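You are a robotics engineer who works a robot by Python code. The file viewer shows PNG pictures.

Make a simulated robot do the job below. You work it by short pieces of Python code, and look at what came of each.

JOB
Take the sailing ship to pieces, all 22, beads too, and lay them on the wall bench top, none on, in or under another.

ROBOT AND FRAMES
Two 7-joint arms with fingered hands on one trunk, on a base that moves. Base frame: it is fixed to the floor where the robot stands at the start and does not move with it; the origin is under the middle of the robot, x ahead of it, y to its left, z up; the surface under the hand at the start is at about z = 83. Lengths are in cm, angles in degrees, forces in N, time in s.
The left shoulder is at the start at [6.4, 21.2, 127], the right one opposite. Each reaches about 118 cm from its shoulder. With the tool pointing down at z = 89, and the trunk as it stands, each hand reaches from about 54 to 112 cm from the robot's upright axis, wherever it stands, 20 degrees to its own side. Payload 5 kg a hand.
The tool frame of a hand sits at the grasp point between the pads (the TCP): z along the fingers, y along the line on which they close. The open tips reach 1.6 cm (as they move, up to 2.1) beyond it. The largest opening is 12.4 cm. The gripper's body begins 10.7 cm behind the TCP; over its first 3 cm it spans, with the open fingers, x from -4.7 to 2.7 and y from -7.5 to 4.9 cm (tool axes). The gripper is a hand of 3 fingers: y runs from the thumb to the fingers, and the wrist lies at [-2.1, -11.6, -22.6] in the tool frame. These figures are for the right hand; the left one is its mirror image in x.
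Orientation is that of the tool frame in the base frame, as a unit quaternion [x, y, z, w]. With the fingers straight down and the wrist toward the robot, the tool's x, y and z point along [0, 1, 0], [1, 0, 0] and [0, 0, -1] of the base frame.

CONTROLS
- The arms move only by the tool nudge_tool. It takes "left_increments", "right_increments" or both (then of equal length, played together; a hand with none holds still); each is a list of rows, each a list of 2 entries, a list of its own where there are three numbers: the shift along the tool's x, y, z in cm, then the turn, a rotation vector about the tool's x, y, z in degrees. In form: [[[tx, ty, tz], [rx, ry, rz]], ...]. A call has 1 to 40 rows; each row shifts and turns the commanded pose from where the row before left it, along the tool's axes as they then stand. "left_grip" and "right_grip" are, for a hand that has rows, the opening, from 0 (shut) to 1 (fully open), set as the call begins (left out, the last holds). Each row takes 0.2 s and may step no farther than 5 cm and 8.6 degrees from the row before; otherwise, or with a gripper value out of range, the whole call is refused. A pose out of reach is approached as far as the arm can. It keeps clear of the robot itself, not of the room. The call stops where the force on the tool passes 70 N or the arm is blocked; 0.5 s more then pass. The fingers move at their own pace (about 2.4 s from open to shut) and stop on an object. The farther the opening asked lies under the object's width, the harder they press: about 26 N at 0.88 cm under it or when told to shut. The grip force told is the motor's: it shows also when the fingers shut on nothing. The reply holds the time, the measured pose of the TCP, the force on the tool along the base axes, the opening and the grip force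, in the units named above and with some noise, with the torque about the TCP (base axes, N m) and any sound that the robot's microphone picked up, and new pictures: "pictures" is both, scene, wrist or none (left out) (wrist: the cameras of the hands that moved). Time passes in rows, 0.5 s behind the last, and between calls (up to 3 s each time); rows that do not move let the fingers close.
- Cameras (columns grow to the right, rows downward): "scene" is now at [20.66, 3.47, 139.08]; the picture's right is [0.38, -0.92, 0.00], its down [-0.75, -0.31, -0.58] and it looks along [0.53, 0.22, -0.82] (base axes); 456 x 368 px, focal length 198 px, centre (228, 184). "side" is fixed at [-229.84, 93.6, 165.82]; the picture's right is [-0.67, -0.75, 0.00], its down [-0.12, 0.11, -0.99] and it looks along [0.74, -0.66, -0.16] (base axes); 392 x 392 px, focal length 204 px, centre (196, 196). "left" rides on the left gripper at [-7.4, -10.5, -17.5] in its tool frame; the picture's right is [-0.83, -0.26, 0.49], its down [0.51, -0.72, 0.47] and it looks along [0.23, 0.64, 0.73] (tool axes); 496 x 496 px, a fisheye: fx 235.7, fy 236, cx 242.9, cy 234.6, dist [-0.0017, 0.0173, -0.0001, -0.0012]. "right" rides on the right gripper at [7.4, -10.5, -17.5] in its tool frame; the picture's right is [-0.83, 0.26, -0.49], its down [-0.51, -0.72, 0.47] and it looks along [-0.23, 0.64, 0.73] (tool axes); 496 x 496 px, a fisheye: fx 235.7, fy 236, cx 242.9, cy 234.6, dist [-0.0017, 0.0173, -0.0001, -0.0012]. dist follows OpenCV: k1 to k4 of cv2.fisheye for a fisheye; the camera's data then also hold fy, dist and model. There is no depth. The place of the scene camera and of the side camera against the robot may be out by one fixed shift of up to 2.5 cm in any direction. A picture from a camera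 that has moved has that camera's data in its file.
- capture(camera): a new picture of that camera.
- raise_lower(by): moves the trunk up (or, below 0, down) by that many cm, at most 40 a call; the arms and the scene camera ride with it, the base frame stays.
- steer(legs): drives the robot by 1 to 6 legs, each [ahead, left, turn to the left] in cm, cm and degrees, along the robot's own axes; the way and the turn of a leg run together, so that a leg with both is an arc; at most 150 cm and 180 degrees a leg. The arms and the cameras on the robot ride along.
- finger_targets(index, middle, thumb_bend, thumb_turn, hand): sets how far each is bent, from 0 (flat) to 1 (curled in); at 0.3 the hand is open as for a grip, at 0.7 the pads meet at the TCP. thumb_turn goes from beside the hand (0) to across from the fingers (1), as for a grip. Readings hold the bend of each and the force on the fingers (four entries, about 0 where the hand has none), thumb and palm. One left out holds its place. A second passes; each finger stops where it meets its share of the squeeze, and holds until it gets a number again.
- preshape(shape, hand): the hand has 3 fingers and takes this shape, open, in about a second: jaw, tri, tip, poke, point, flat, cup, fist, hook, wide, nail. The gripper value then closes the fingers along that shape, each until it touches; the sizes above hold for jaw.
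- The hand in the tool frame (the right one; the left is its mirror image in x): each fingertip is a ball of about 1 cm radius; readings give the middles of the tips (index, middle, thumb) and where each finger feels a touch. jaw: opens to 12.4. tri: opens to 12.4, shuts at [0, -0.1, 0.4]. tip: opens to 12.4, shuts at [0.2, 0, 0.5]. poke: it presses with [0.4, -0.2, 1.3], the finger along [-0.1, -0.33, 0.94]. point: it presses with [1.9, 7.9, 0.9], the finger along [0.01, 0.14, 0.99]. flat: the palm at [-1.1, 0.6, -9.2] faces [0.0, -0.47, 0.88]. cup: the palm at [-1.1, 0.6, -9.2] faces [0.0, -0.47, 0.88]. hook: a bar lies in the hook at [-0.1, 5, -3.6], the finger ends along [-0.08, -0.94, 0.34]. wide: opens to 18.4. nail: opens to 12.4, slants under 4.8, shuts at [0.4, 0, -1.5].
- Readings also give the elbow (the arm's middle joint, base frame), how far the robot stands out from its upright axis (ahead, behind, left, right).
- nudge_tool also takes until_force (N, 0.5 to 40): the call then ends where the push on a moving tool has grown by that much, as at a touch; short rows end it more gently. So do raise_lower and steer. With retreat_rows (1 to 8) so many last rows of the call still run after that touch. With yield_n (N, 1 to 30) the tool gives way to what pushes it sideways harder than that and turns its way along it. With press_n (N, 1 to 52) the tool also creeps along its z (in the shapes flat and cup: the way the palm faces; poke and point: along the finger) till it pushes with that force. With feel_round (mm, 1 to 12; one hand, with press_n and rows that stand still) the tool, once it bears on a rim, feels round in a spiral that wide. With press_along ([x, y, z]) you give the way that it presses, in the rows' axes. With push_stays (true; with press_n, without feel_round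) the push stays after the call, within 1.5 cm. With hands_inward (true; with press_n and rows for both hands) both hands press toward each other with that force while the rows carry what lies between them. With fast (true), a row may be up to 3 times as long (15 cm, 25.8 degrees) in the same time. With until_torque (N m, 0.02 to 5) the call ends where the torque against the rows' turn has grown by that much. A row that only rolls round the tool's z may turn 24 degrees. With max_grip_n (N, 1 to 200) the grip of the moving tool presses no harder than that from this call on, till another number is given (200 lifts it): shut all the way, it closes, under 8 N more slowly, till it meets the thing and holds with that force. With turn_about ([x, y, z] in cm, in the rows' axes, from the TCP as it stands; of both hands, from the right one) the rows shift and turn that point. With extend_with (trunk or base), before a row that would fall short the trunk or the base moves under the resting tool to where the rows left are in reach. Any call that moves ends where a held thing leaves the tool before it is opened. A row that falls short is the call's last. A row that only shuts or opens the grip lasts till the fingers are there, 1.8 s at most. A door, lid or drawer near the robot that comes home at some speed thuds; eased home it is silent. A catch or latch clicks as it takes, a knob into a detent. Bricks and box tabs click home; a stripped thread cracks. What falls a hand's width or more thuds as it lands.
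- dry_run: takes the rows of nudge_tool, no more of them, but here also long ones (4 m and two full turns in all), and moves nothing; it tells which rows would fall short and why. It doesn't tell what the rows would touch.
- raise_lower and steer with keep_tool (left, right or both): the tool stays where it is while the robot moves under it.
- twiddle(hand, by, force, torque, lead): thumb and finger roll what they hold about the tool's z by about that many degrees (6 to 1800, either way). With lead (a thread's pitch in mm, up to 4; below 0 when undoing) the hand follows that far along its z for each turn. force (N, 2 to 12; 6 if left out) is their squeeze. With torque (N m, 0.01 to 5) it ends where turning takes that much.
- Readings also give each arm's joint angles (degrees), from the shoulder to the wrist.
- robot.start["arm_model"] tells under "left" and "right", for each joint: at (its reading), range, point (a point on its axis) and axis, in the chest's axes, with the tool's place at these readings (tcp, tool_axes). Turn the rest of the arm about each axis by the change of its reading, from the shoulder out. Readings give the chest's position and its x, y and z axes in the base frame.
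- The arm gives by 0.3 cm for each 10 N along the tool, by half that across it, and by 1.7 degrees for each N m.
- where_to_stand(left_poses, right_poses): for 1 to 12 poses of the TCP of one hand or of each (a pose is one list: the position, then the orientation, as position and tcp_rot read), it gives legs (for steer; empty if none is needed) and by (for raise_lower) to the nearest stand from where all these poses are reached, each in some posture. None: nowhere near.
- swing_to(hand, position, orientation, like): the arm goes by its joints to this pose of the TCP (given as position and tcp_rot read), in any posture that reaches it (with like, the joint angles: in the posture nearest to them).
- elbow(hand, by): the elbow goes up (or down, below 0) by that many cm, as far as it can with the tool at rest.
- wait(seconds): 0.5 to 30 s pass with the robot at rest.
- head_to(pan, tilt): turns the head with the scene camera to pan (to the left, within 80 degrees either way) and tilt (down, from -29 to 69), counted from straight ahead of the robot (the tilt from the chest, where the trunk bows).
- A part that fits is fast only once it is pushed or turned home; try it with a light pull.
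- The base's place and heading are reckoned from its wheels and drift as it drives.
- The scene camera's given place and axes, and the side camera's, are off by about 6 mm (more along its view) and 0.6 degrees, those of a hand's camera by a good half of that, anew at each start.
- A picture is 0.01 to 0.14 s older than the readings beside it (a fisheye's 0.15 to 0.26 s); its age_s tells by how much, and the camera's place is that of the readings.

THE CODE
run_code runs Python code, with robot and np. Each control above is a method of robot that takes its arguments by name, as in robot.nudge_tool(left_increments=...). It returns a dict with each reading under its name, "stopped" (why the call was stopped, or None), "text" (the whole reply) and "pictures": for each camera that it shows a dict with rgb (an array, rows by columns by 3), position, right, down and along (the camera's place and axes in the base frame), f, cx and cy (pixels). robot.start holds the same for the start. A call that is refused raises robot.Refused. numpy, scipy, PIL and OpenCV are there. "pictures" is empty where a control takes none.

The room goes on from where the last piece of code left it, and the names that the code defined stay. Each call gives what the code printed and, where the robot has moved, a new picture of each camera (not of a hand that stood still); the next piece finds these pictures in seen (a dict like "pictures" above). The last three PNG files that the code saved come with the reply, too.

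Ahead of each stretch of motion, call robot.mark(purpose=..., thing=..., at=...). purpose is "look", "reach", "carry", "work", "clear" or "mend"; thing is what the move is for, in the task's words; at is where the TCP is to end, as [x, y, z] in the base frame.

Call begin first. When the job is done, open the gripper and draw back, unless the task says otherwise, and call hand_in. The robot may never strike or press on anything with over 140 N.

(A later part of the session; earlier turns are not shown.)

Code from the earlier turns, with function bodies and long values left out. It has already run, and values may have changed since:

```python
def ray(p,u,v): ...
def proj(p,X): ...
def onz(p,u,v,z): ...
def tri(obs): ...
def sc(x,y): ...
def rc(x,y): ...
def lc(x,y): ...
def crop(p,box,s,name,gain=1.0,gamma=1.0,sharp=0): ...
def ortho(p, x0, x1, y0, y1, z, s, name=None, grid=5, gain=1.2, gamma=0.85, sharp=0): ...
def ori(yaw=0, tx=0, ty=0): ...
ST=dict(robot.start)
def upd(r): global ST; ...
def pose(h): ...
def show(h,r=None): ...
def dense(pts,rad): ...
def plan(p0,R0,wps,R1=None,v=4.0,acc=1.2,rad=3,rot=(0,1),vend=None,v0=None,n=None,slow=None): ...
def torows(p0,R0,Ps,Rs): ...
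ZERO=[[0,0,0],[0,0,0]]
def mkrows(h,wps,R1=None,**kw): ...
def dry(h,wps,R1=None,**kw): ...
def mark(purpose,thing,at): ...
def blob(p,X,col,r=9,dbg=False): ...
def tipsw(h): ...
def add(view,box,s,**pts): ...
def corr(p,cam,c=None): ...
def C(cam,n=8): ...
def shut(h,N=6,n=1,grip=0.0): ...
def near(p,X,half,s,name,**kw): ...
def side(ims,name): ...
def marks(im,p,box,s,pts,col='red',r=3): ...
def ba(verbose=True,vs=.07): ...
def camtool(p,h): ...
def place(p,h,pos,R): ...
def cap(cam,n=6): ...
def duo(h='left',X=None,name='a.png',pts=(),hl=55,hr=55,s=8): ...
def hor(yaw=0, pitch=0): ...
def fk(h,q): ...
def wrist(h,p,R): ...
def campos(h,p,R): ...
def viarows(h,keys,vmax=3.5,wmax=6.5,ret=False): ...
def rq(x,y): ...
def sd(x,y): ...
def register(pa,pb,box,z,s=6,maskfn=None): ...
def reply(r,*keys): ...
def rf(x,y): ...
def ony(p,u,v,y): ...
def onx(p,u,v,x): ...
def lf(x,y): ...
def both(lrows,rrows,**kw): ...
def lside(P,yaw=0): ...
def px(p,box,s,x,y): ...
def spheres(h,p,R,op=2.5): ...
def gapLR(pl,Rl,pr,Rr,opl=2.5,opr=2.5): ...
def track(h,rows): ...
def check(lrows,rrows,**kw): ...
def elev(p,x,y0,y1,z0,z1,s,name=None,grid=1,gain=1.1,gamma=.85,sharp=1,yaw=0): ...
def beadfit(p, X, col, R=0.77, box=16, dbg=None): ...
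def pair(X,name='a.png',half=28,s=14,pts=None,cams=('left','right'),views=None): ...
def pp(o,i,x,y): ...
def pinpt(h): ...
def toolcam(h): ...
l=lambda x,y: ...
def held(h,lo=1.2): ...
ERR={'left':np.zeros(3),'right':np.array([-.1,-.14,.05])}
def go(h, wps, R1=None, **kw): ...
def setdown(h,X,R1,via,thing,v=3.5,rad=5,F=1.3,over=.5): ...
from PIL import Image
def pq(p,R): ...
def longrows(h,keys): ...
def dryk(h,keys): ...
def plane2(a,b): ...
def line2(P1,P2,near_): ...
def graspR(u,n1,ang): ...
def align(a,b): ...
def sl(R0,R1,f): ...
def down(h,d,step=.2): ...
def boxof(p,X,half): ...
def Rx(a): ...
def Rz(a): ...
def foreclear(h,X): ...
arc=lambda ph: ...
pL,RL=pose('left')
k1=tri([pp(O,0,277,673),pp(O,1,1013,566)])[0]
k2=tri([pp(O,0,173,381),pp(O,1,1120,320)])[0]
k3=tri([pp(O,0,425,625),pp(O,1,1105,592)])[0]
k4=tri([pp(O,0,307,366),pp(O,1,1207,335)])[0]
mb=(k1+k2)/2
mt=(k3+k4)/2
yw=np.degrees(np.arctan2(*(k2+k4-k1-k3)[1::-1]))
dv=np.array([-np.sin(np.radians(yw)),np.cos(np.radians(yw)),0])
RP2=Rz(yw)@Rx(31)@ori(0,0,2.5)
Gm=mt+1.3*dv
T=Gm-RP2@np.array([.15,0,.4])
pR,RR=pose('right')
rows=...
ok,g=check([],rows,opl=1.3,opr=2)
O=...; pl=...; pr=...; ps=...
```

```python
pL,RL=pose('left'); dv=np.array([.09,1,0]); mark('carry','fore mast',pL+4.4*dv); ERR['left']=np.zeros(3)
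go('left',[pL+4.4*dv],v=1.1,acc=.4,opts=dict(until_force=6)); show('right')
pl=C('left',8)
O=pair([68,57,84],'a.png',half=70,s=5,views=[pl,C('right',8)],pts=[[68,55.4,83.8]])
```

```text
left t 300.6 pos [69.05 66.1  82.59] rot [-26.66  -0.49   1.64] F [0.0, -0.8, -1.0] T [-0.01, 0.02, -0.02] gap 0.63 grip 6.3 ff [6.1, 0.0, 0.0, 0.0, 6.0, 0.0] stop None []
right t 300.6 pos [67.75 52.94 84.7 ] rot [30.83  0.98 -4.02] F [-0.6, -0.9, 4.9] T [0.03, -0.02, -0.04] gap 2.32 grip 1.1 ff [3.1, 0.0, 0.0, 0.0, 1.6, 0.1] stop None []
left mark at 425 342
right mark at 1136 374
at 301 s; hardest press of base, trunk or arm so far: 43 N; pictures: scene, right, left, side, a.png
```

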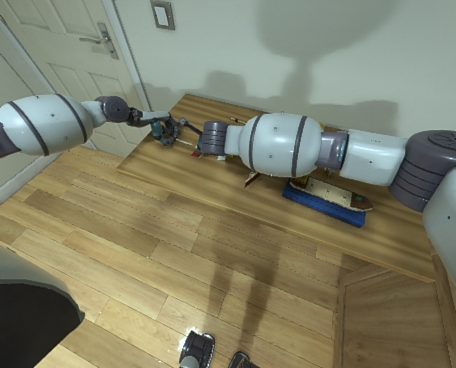

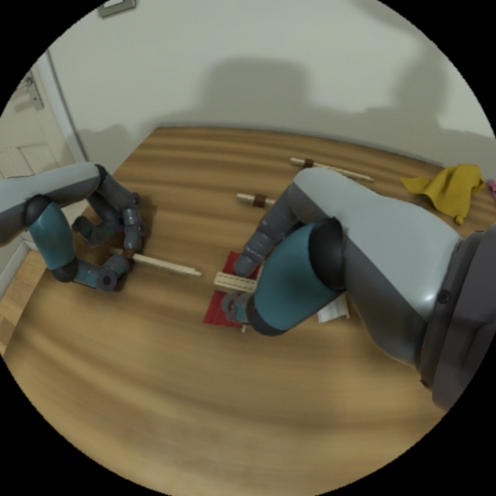

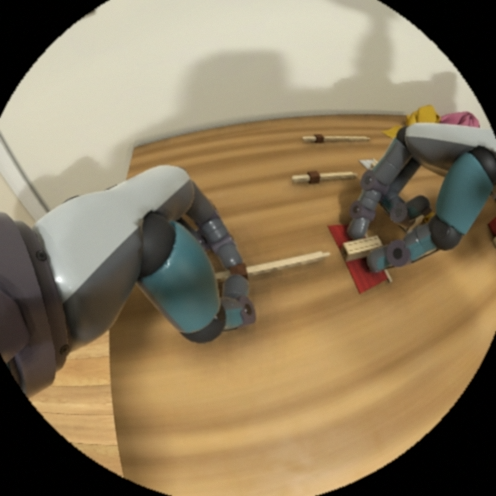

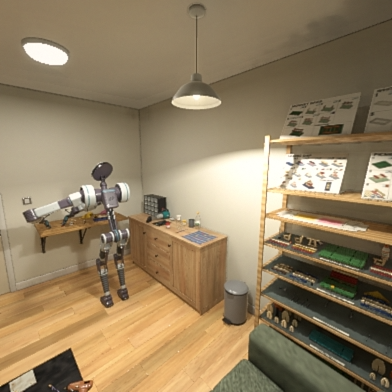

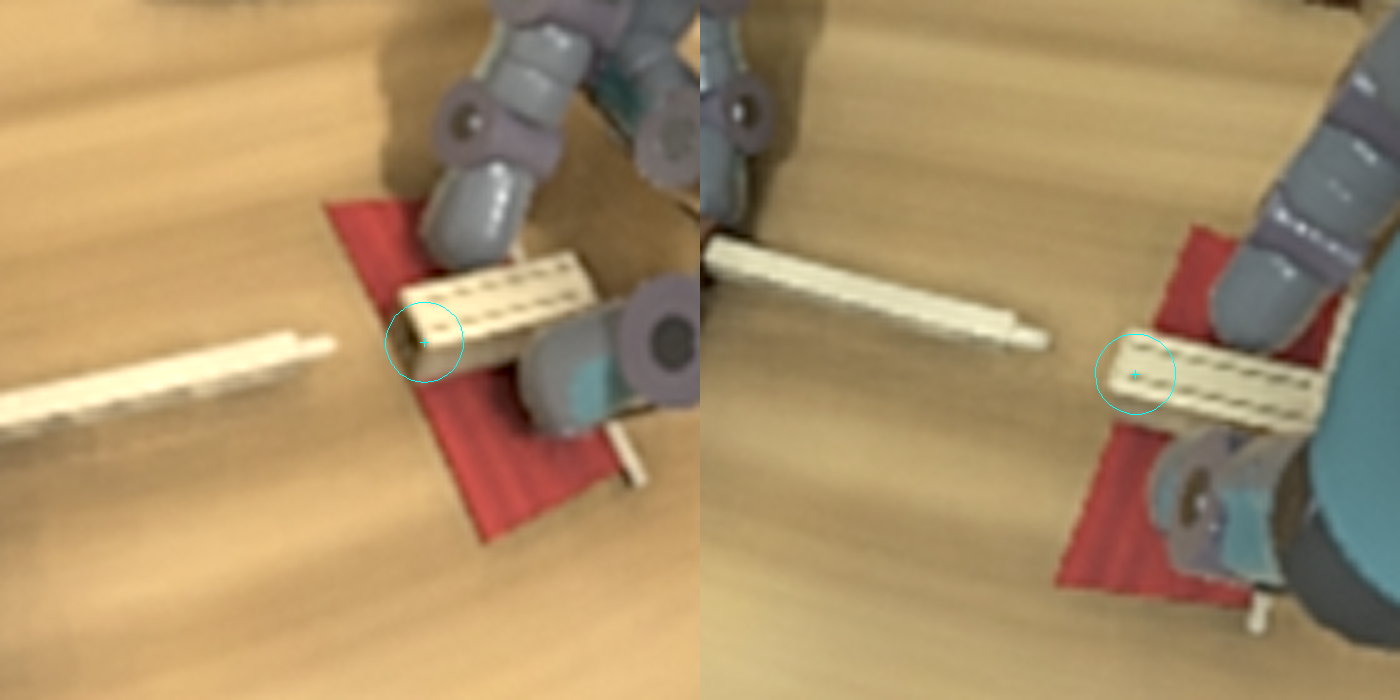

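```python
pL,RL=pose('left'); pR,RR=pose('right'); RP3=Rx(25)@ori(0,0,2); LV=ori(-3,0)
lrows=[ZERO]*3+viarows('left',[(pL+[0,.5,2.5],RL),([68,55,94],sl(RL,LV,.6))],vmax=2.5)
T=np.array([80.15,36.6,86.6]); rrows=viarows('right',[(pR+[0,-.4,2.6],RR),([76,42,89],RP3),(T,RP3)],vmax=3)
ok,g=check(lrows,rrows,opl=2.2,opr=2)
if ok:
    mark('reach','mizzen mast top sail',T)
    r=both(lrows,rrows+[ZERO]*3,left_grip=.19,right_grip=.165)
    pl=C('left',8); pr=C('right',8); ps=C('scene',8)
    O=pair([80.1,37.5,83.8],'a.png',half=40,s=10,views=[pl,pr],pts=[[80.15,37.1,84.3]]); print(tipsw('right'))
    ortho(pl,55,95,28,72,83.3,22,'b.png',gain=1.05,sharp=1)
```

```text
gaps [10. 11. 13. 15. 17. 19. 20. 21. 21. 20. 18. 16. 15. 15.]
every row is in reach
left t 301.6 pos [69.06 66.12 82.51] rot [-26.66  -0.49   1.64] F [0.2, 0.0, 0.6] T [-0.01, 0.03, -0.01] gap 2.27 grip 0.1 ff [0.1, 0.0, 0.0, 0.0, 0.0, 0.0] stop stopped in row 3 (right hand): the held thing left the tool; the commanded pose is now the measured one []
right t 301.6 pos [67.83 52.81 85.79] rot [30.85  0.98 -3.94] F [0.5, 0.2, 0.2] T [-0.05, 0.02, 0.03] gap 2.15 grip 0.1 ff [0.1, 0.0, 0.0, 0.1, 0.0, 0.1] stop stopped in row 3 (right hand): the held thing left the tool; the commanded pose is now the measured one []
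left mark at 432 384
right mark at 1249 390
[[69.86 53.05 85.39]
 [67.33 48.82 90.13]
 [65.73 53.06 85.54]]
at 302 s; hardest press of base, trunk or arm so far: 43 N; pictures: scene, right, left, side, a.png, b.png
```

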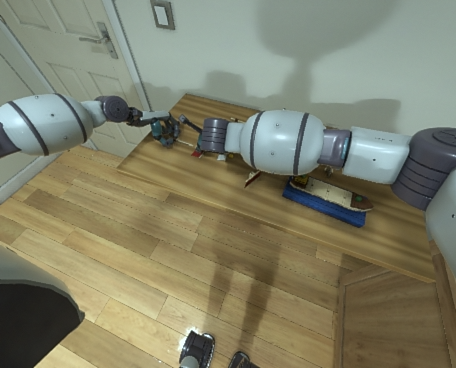

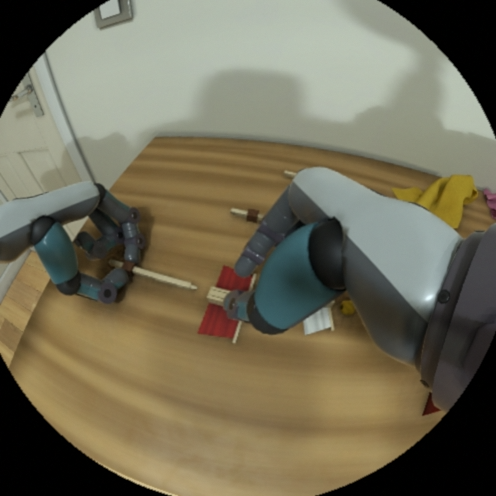

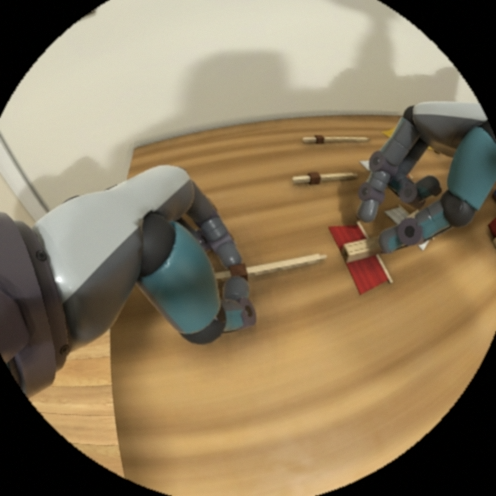

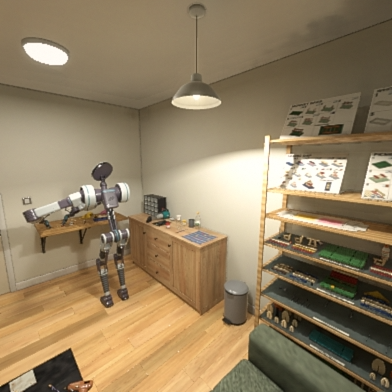

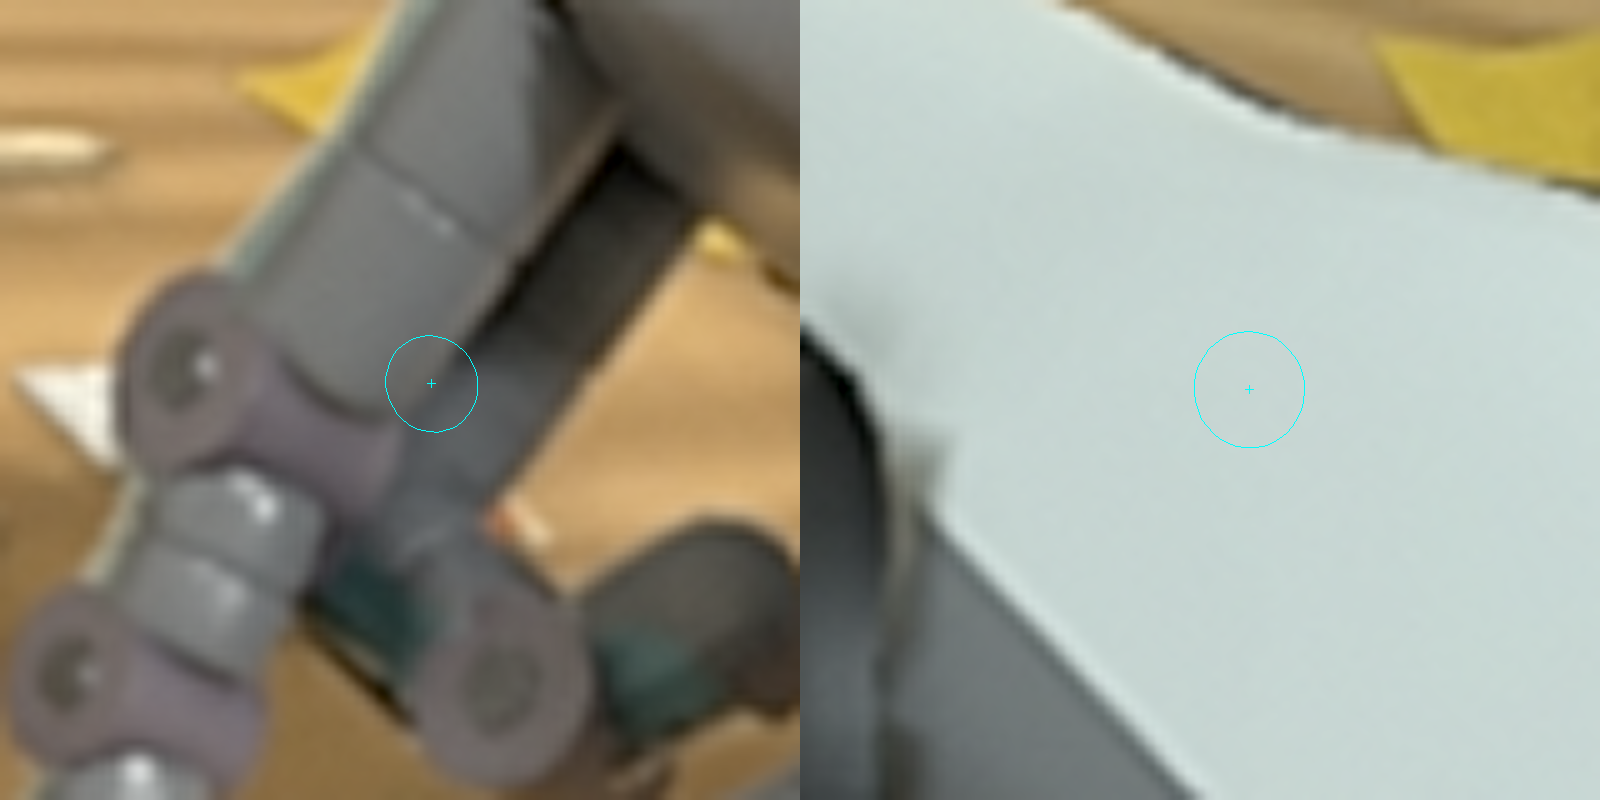

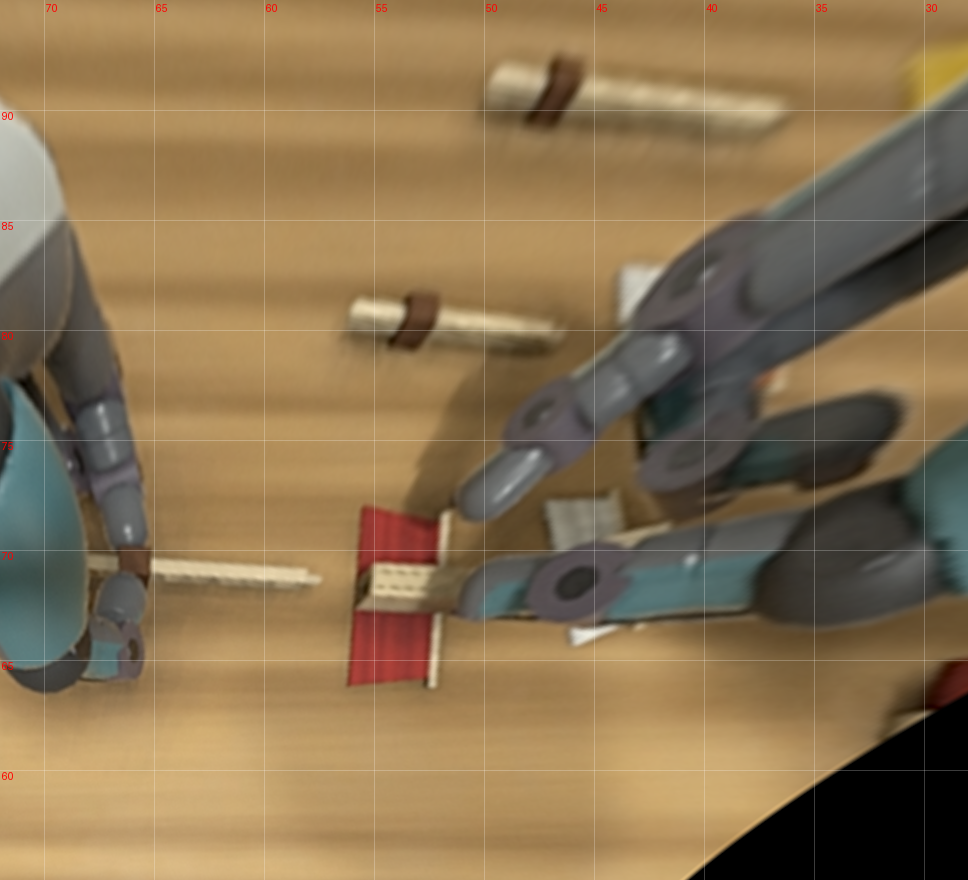

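```python
pL,RL=pose('left'); pR,RR=pose('right')
lrows=viarows('left',[(pL+[0,.5,2.5],RL),([68,55,94],sl(RL,LV,.6))],vmax=2.5)
rrows=viarows('right',[(pR+[.3,-.6,1.6],RR),([76,42,89],RP3),(T,RP3)],vmax=3)
ok,g=check(lrows,rrows,opl=2.2,opr=2)
if ok:
    mark('reach','mizzen mast top sail',T)
    r=both(lrows,rrows+[ZERO]*3)
    pl=C('left',8); pr=C('right',8); ps=C('scene',8)
    O=pair([80.1,37.5,83.8],'a.png',half=40,s=10,views=[pl,pr],pts=[[80.15,37.1,84.3]]); print(tipsw('right'))
    ortho(pl,55,95,28,72,83.3,22,'b.png',gain=1.05,sharp=1)
```

```text
gaps [11. 12. 13. 14. 14. 13. 13. 14. 15. 15. 15.]
every row is in reach
left t 305.3 pos [67.91 55.03 94.34] rot [-10.63  -0.08  -0.97] F [0.5, 0.0, 0.7] T [-0.01, -0.01, -0.03] gap 2.55 grip 0.0 ff [0.1, 0.1, 0.1, 0.1, 0.1, 0.0] stop None []
right t 305.3 pos [80.11 36.75 86.51] rot [24.75  2.04  0.57] F [-0.4, 0.1, 0.1] T [-0.02, -0.01, 0.02] gap 2.19 grip 0.1 ff [0.0, 0.1, 0.0, 0.1, 0.0, 0.1] stop None []
left mark at 424 373
right mark at 1253 398
[[82.11 37.11 86.08]
 [79.91 33.21 91.24]
 [78.   36.8  86.24]]
at 305 s; hardest press of base, trunk or arm so far: 43 N; pictures: scene, right, left, side, a.png, b.png
```

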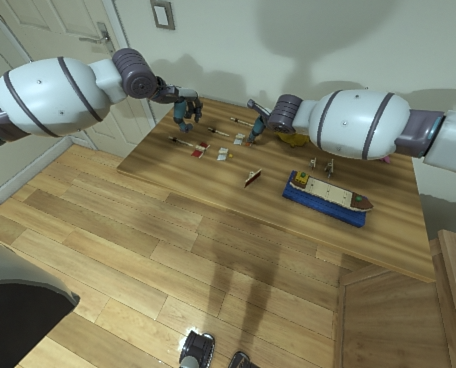

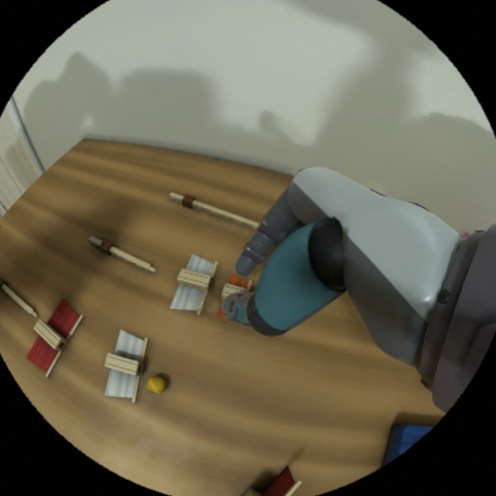

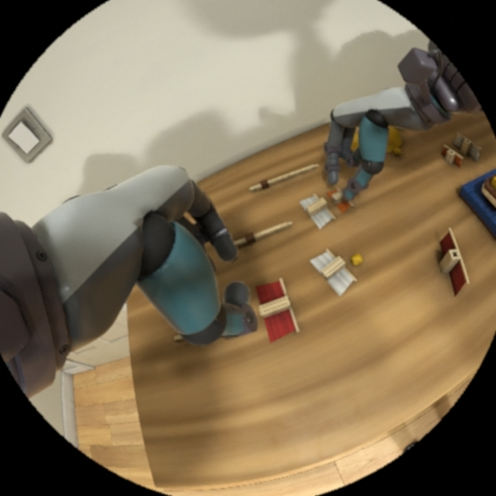

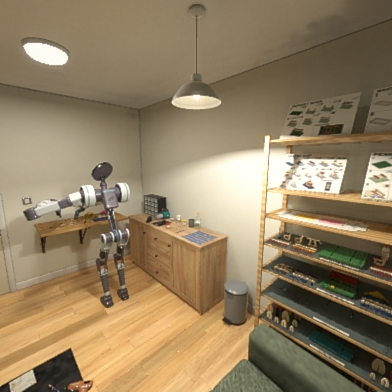

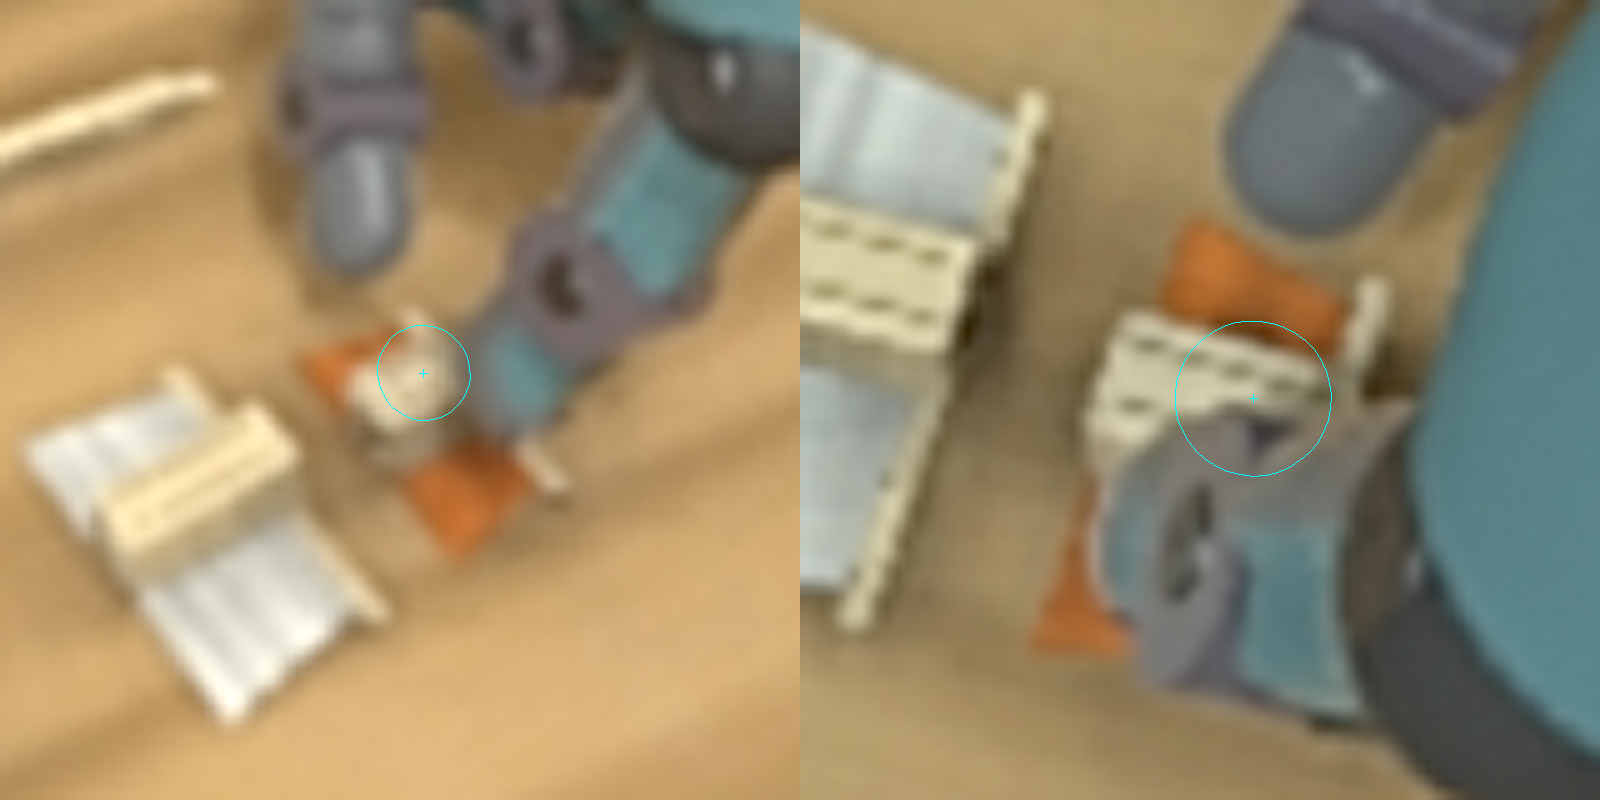

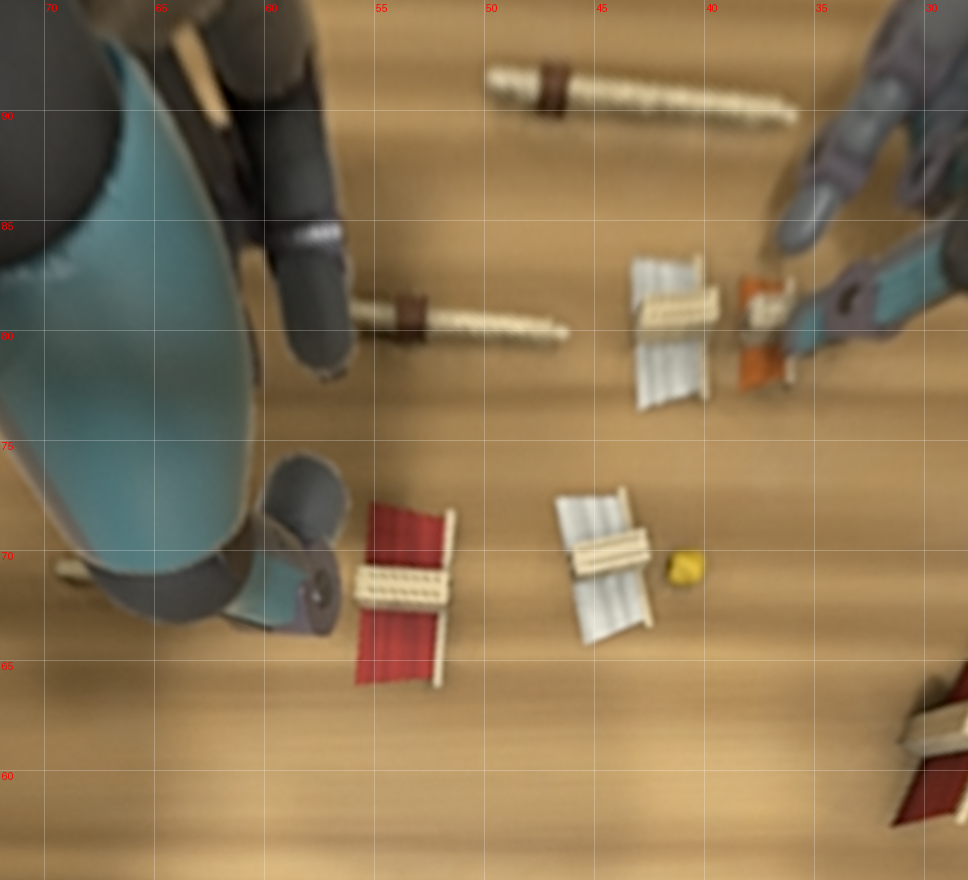

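```python
T=np.array([80.2,36.95,84.85]); mark('reach','mizzen mast top sail',T); ERR['right']=np.zeros(3)
go('right',[T],RP3,v=.8,acc=.4)
shut('right',3,n=2); print(ST['right_touch'])
p=pose('right')[0]; mark('carry','mizzen mast top sail',p+[0,.8,0])
r=upd(robot.nudge_tool(right_increments=[[(RP3.T@np.array([0,.27,0])).tolist(),[0,0,0]]]*3+[ZERO]*2)); show('right')
pl=C('left',8); pr=C('right',8)
O=pair([80.1,37.5,83.8],'a.png',half=40,s=10,views=[pl,pr],pts=[[80.15,37.1,84.3]])
```

```text
right t 306.4 pos [80.04 36.86 84.86] rot [25.57  1.72  0.08] F [-0.6, -0.4, -1.2] T [0.0, -0.03, 0.01] gap 2.19 grip 0.0 ff [0.0, 0.0, 0.0, 0.0, 0.1, 0.0] stop None []
right t 307.5 pos [80.03 36.85 84.83] rot [25.34  1.8   0.25] F [0.2, 0.4, 1.9] T [-0.02, 0.01, -0.01] gap 2.01 grip 2.9 ff [2.5, 0.0, 0.0, 0.0, 2.9, 0.1] stop None []
  tips [[82.03, 37.2, 84.41], [79.84, 33.03, 90.01], [78.01, 36.95, 84.6]]
[[-0.28, 2.11, 1.48], None, [-0.49, -2.3, 1.55]]
right t 308.6 pos [80.12 37.65 84.98] rot [25.26  1.72  0.25] F [0.0, 0.7, -0.7] T [0.0, 0.04, -0.02] gap 2.02 grip 3.1 ff [2.2, 0.0, 0.0, 0.0, 2.1, 0.0] stop None []
left mark at 424 382
right mark at 1259 391
at 309 s; hardest press of base, trunk or arm so far: 43 N; pictures: scene, right, side, a.png
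```

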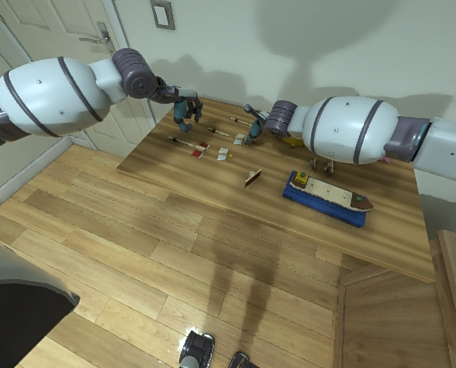

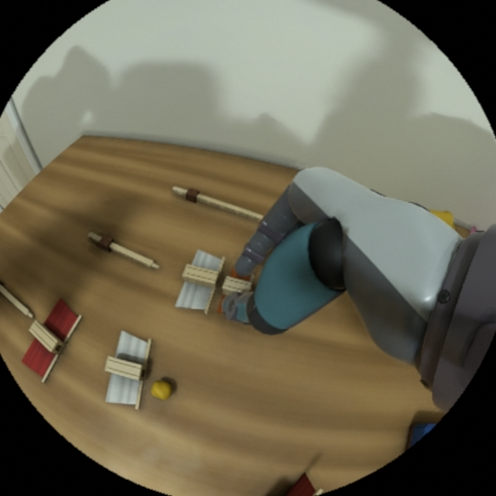

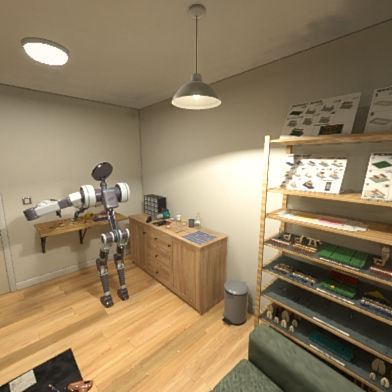

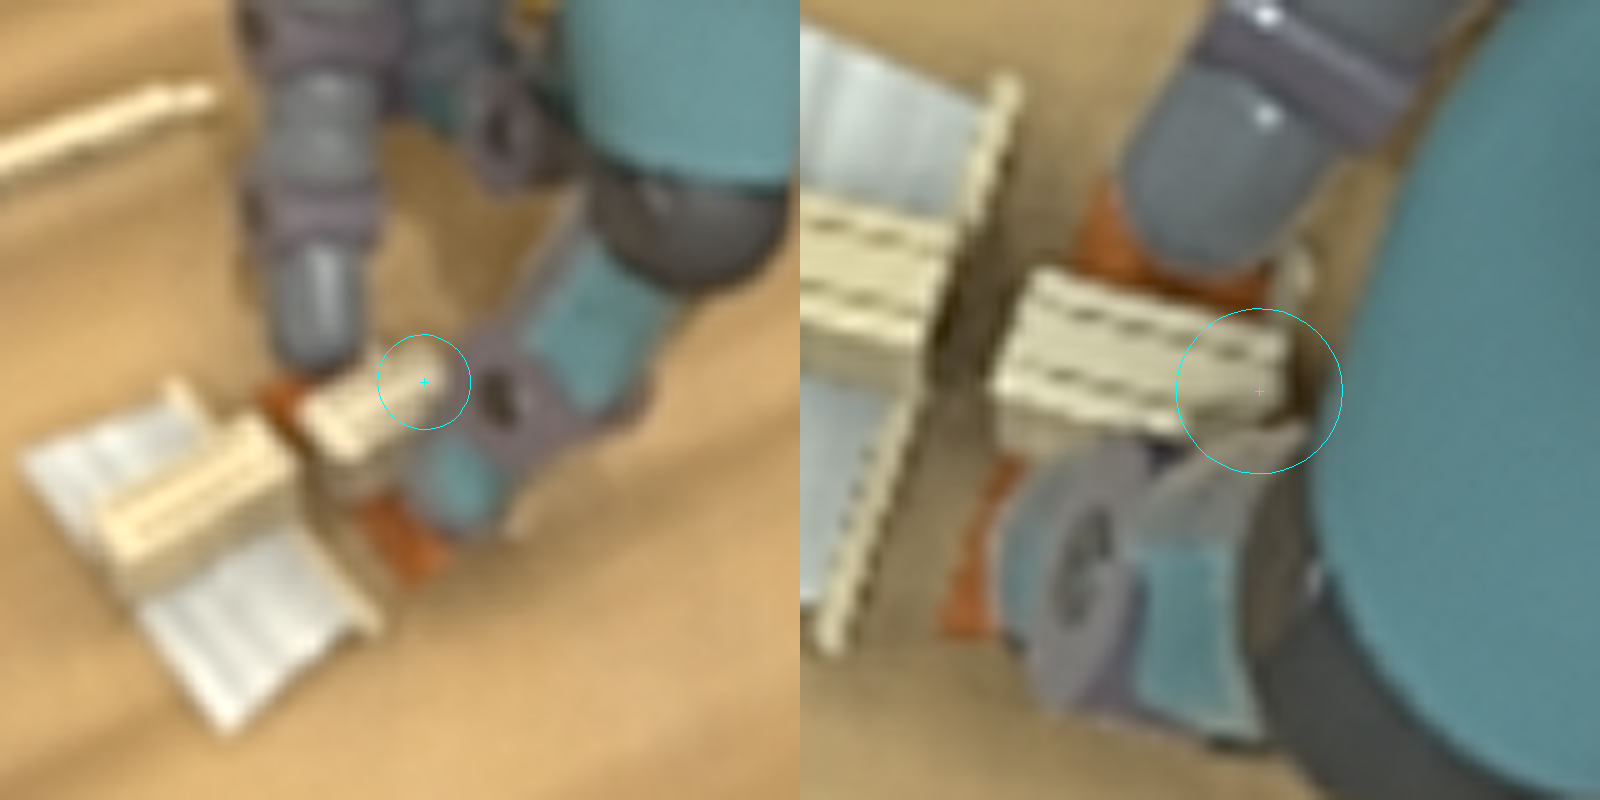

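```python
mark('reach','cabin',[64.2,14.7,95])
r=upd(robot.preshape(shape='jaw',hand='left'))
pL,RL=pose('left'); pR,RR=pose('right'); RD=Rz(-3)@Rx(27)@ori(0,0,2.5)
TR=np.array([63.45,3.6,90.3]); TL=np.array([64.2,14.7,95.0])
rrows=[ZERO]+viarows('right',[(pR+[0,-.3,2.4],RR),([74,22,95],RD),([65,6,94],RD),(TR,RD)],vmax=3.8)
lrows=[ZERO]*3+viarows('left',[([66,35,99],LV),([64.4,18,97.5],LV),(TL,LV)],vmax=3.3)
ok,g=check(lrows,rrows,opl=3.4,opr=2.2)
if ok and g>1:
    r=both(lrows+[ZERO]*3,rrows,left_grip=.41,right_grip=.195); print(ST['right_elbow'],tipsw('left'),tipsw('right'))
    pl=C('left',8); pr=C('right',8); ps=C('scene',8)
    O=pair([64.2,15,90],'a.png',half=50,s=8,views=[pl,pr],pts=[[64.2,15,90.87]])
```

```text
gaps [15. 15. 14. 15. 15. 14. 14. 13. 12. 11. 11. 10. 10.  9.  7.  5.  2.  1.  0.]
every row is in reach
at 310 s; hardest press of base, trunk or arm so far: 43 N; pictures: scene, left, side
```

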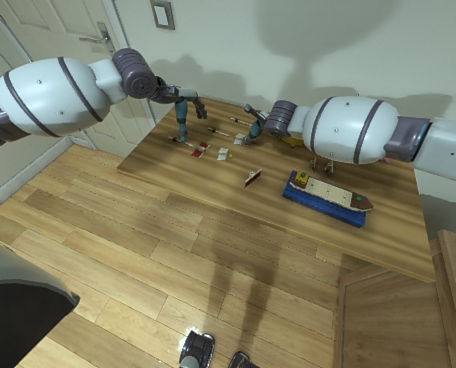

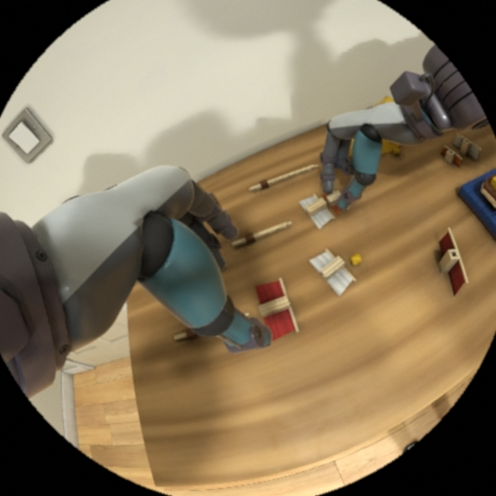

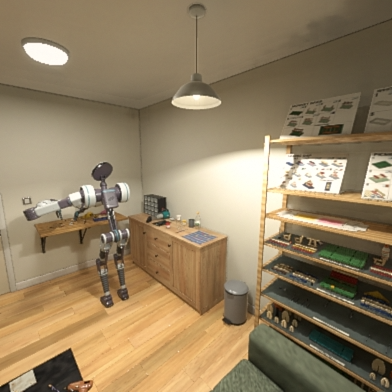

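```python
for tx in (27,32,36):
  for y in (3.6,2.5):
    RD=Rz(-3)@Rx(tx)@ori(0,0,2.5); TR=np.array([63.45,y,89.6])
    lowmid=TR+RD@np.array([-2.4,1.5,-4.2])
    print(tx,y,[round(gapLR(np.array([64.2,14.7,z]),LV,TR,RD,3.4,2.2),1) for z in (95,92,90.2)],lowmid.round(1))
```

```text
27 3.6 [np.float64(0.4), np.float64(-0.7), np.float64(-0.5)] [64.9 -0.5 92.2]
27 2.5 [np.float64(1.3), np.float64(0.4), np.float64(0.5)] [64.9 -1.6 92.2]
32 3.6 [np.float64(1.9), np.float64(1.0), np.float64(1.1)] [64.9 -0.7 91.8]
32 2.5 [np.float64(2.9), np.float64(2.1), np.float64(2.1)] [64.9 -1.8 91.8]
36 3.6 [np.float64(3.2), np.float64(2.4), np.float64(2.3)] [64.9 -0.9 91.5]
36 2.5 [np.float64(4.2), np.float64(3.5), np.float64(3.4)] [64.9 -2.  91.5]
at 310 s; hardest press of base, trunk or arm so far: 43 N; pictures: none, as the robot has not moved
```

```python
RD=Rz(-3)@Rx(34)@ori(0,0,2.5); TR=np.array([63.45,3.3,90.3])
rrows=[ZERO]+viarows('right',[(pR+[0,-.3,2.4],RR),([74,22,95.5],RR),([65,6,94.5],RD),(TR,RD)],vmax=3.8)
lrows=[ZERO]*3+viarows('left',[([66,35,99],LV),([64.4,18,97.5],LV),(TL,LV)],vmax=3.3)
ok,g=check(lrows,rrows,opl=3.4,opr=2.2)
if ok and g>1:
    mark('reach','cabin',TL)
    r=both(lrows+[ZERO]*3,rrows,left_grip=.41,right_grip=.195); print(ST['right_elbow'],tipsw('left'),tipsw('right'))
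    pl=C('left',8); pr=C('right',8); ps=C('scene',8)
    O=pair([64.2,15,90],'a.png',half=50,s=8,views=[pl,pr],pts=[[64.2,15,90.87]])
```

```text
gaps [15. 15. 14. 14. 15. 14. 13. 13. 12. 12. 12. 12. 13. 12. 10.  7.  5.  3.  3.]
every row is in reach
left t 315.3 pos [63.86 14.49 94.87] rot [ 0.   -0.16 -3.08] F [0.2, 0.4, 0.1] T [-0.02, -0.02, -0.02] gap 5.0 grip 0.0 ff [0.0, 0.1, 0.0, 0.0, 0.0, 0.0] stop None []
right t 315.3 pos [63.72  3.11 90.18] rot [33.79  1.56 -2.06] F [1.3, 0.9, 0.3] T [-0.02, 0.0, 0.0] gap 2.6 grip 0.2 ff [0.0, 0.0, 0.1, 0.1, 0.1, 0.0] stop None []
[28.46, -44.95, 123.32] [[67.31 13.53 94.38]
 [67.5  15.91 94.37]
 [60.3  14.73 94.47]] [[66.01  3.54 89.79]
 [63.3  -1.02 94.23]
 [61.42  3.39 89.99]]
left mark at 381 388
right mark at 1183 370
at 315 s; hardest press of base, trunk or arm so far: 43 N; pictures: scene, right, left, side, a.png
```

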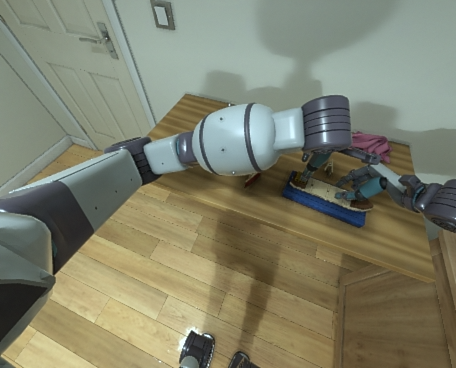

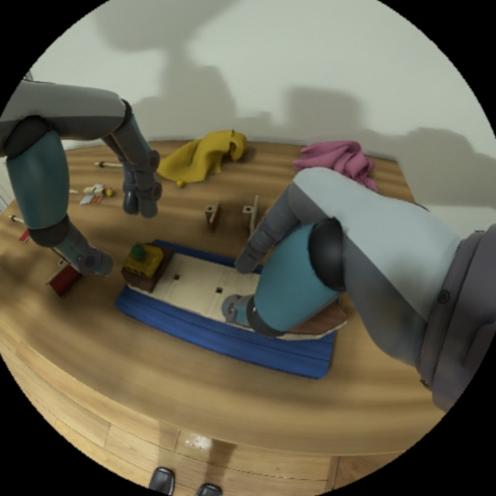

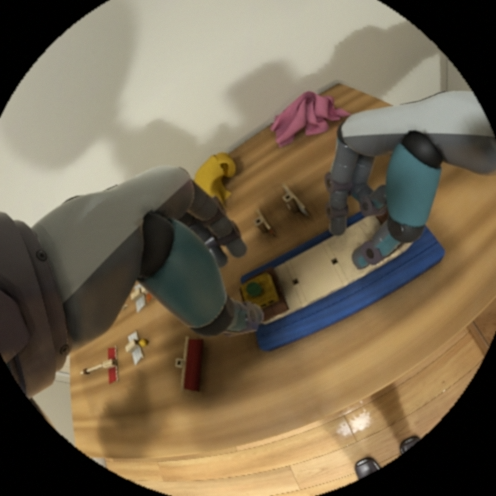

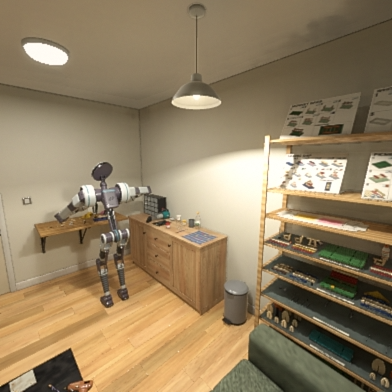

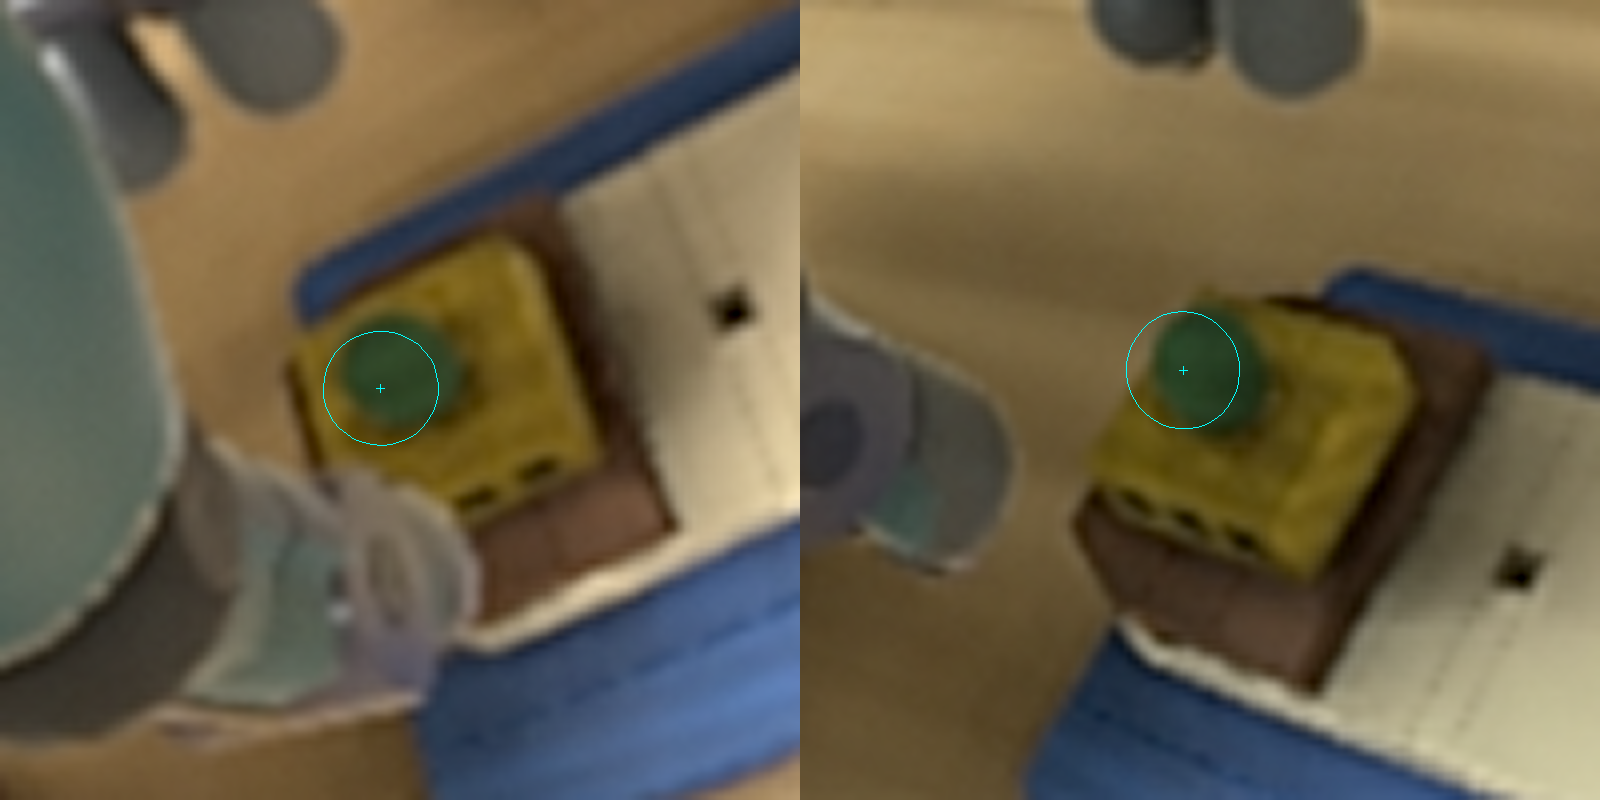

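```python
print('bead',tri([pp(O,0,397,368),pp(O,1,1207,365)]))
print('cabin bottom near-bow',tri([pp(O,0,600,467),pp(O,1,1310,580)]))
print('cabin top far-bow',tri([pp(O,0,495,238),pp(O,1,1390,340)]))
print('cabin top far-stern',tri([pp(O,0,298,348),pp(O,1,1198,290)]))
print('qd near-bow bottom',tri([pp(O,0,680,530),pp(O,1,1320,695)]))
print('hole',tri([pp(O,0,733,311),pp(O,1,1519,570)]))
a=ortho(pl,59,69.5,9,20.5,90.1,60,None,grid=1,gain=1.7,gamma=.8,sharp=1); b=ortho(pr,59,69.5,9,20.5,90.1,60,None,grid=1,gain=1.7,gamma=.8,sharp=1); side([a,b],'a.png')
a=ortho(pl,56,71,-9,21,88.0,30,None,grid=1,gain=1.3,gamma=.8,sharp=1); b=ortho(pr,56,71,-9,21,88.0,30,None,grid=1,gain=1.3,gamma=.8,sharp=1)
im=Image.new('RGB',(a.width,a.height*2)); im.paste(a,(0,0)); im.paste(b,(0,a.height)); im.save('b.png')
```

```text
bead (array([64.35, 14.68, 90.87]), array([0.01, 0.01]))
cabin bottom near-bow (array([62.78, 13.31, 88.36]), array([0.08, 0.08]))
cabin top far-bow (array([65.95, 12.97, 89.8 ]), array([0.02, 0.02]))
cabin top far-stern (array([65.98, 16.26, 89.98]), array([0.04, 0.04]))
qd near-bow bottom (array([61.52, 12.79, 87.74]), array([0.01, 0.01]))
hole (array([63.99, 10.71, 87.84]), array([0.02, 0.02]))
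at 315 s; hardest press of base, trunk or arm so far: 43 N; pictures: a.png, b.png
```

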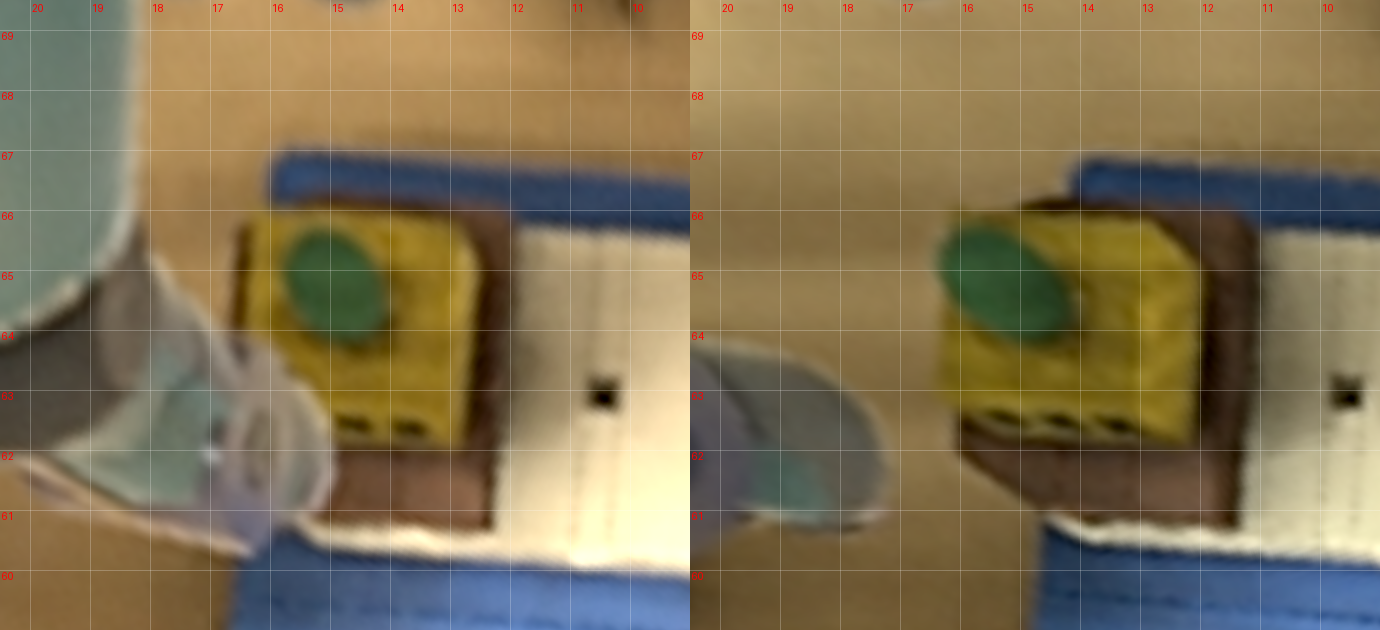

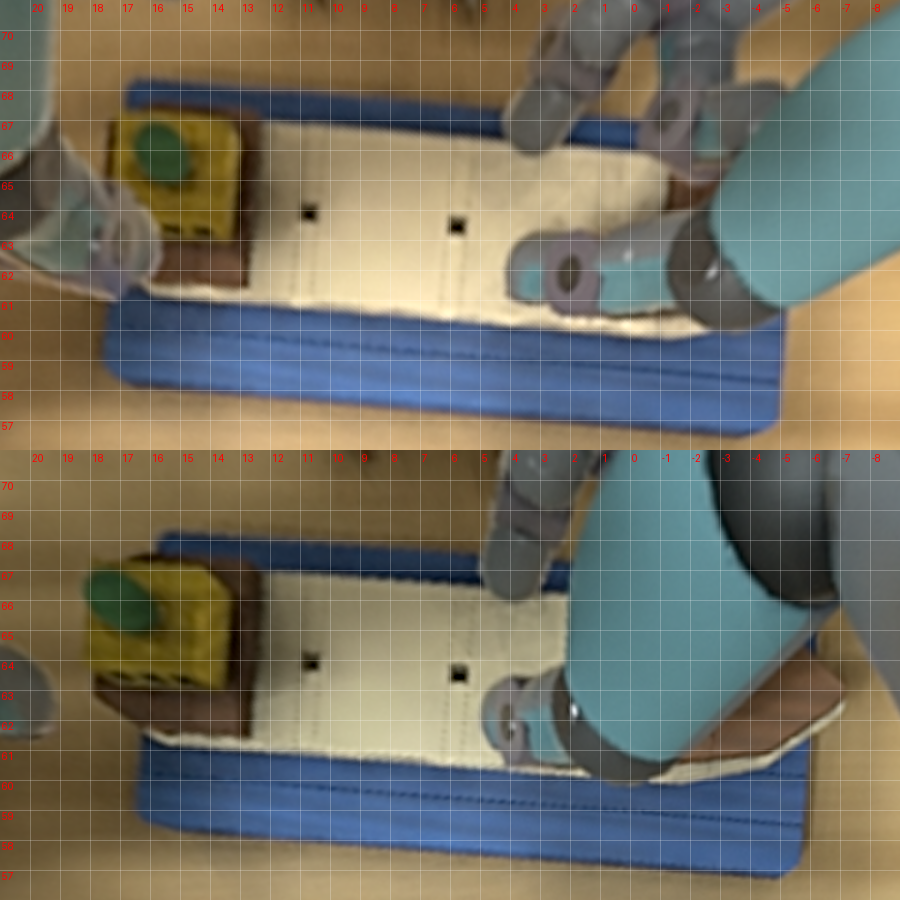

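```python
a=ortho(pl,56,71,-9,21,85.3,30,None,grid=1,gain=1.3,gamma=.8,sharp=1); b=ortho(pr,56,71,-9,21,85.3,30,None,grid=1,gain=1.3,gamma=.8,sharp=1)
im=Image.new('RGB',(a.width,a.height*2)); im.paste(a,(0,0)); im.paste(b,(0,a.height)); im.resize((1350,1350),Image.LANCZOS).save('b.png')
O=pair([61,17,85],'a.png',half=40,s=10,views=[pl,pr],pts=[[59.2,18.8,85.3]])
```

```text
left mark at 329 598
right mark at 1024 486
at 315 s; hardest press of base, trunk or arm so far: 43 N; pictures: b.png, a.png
```

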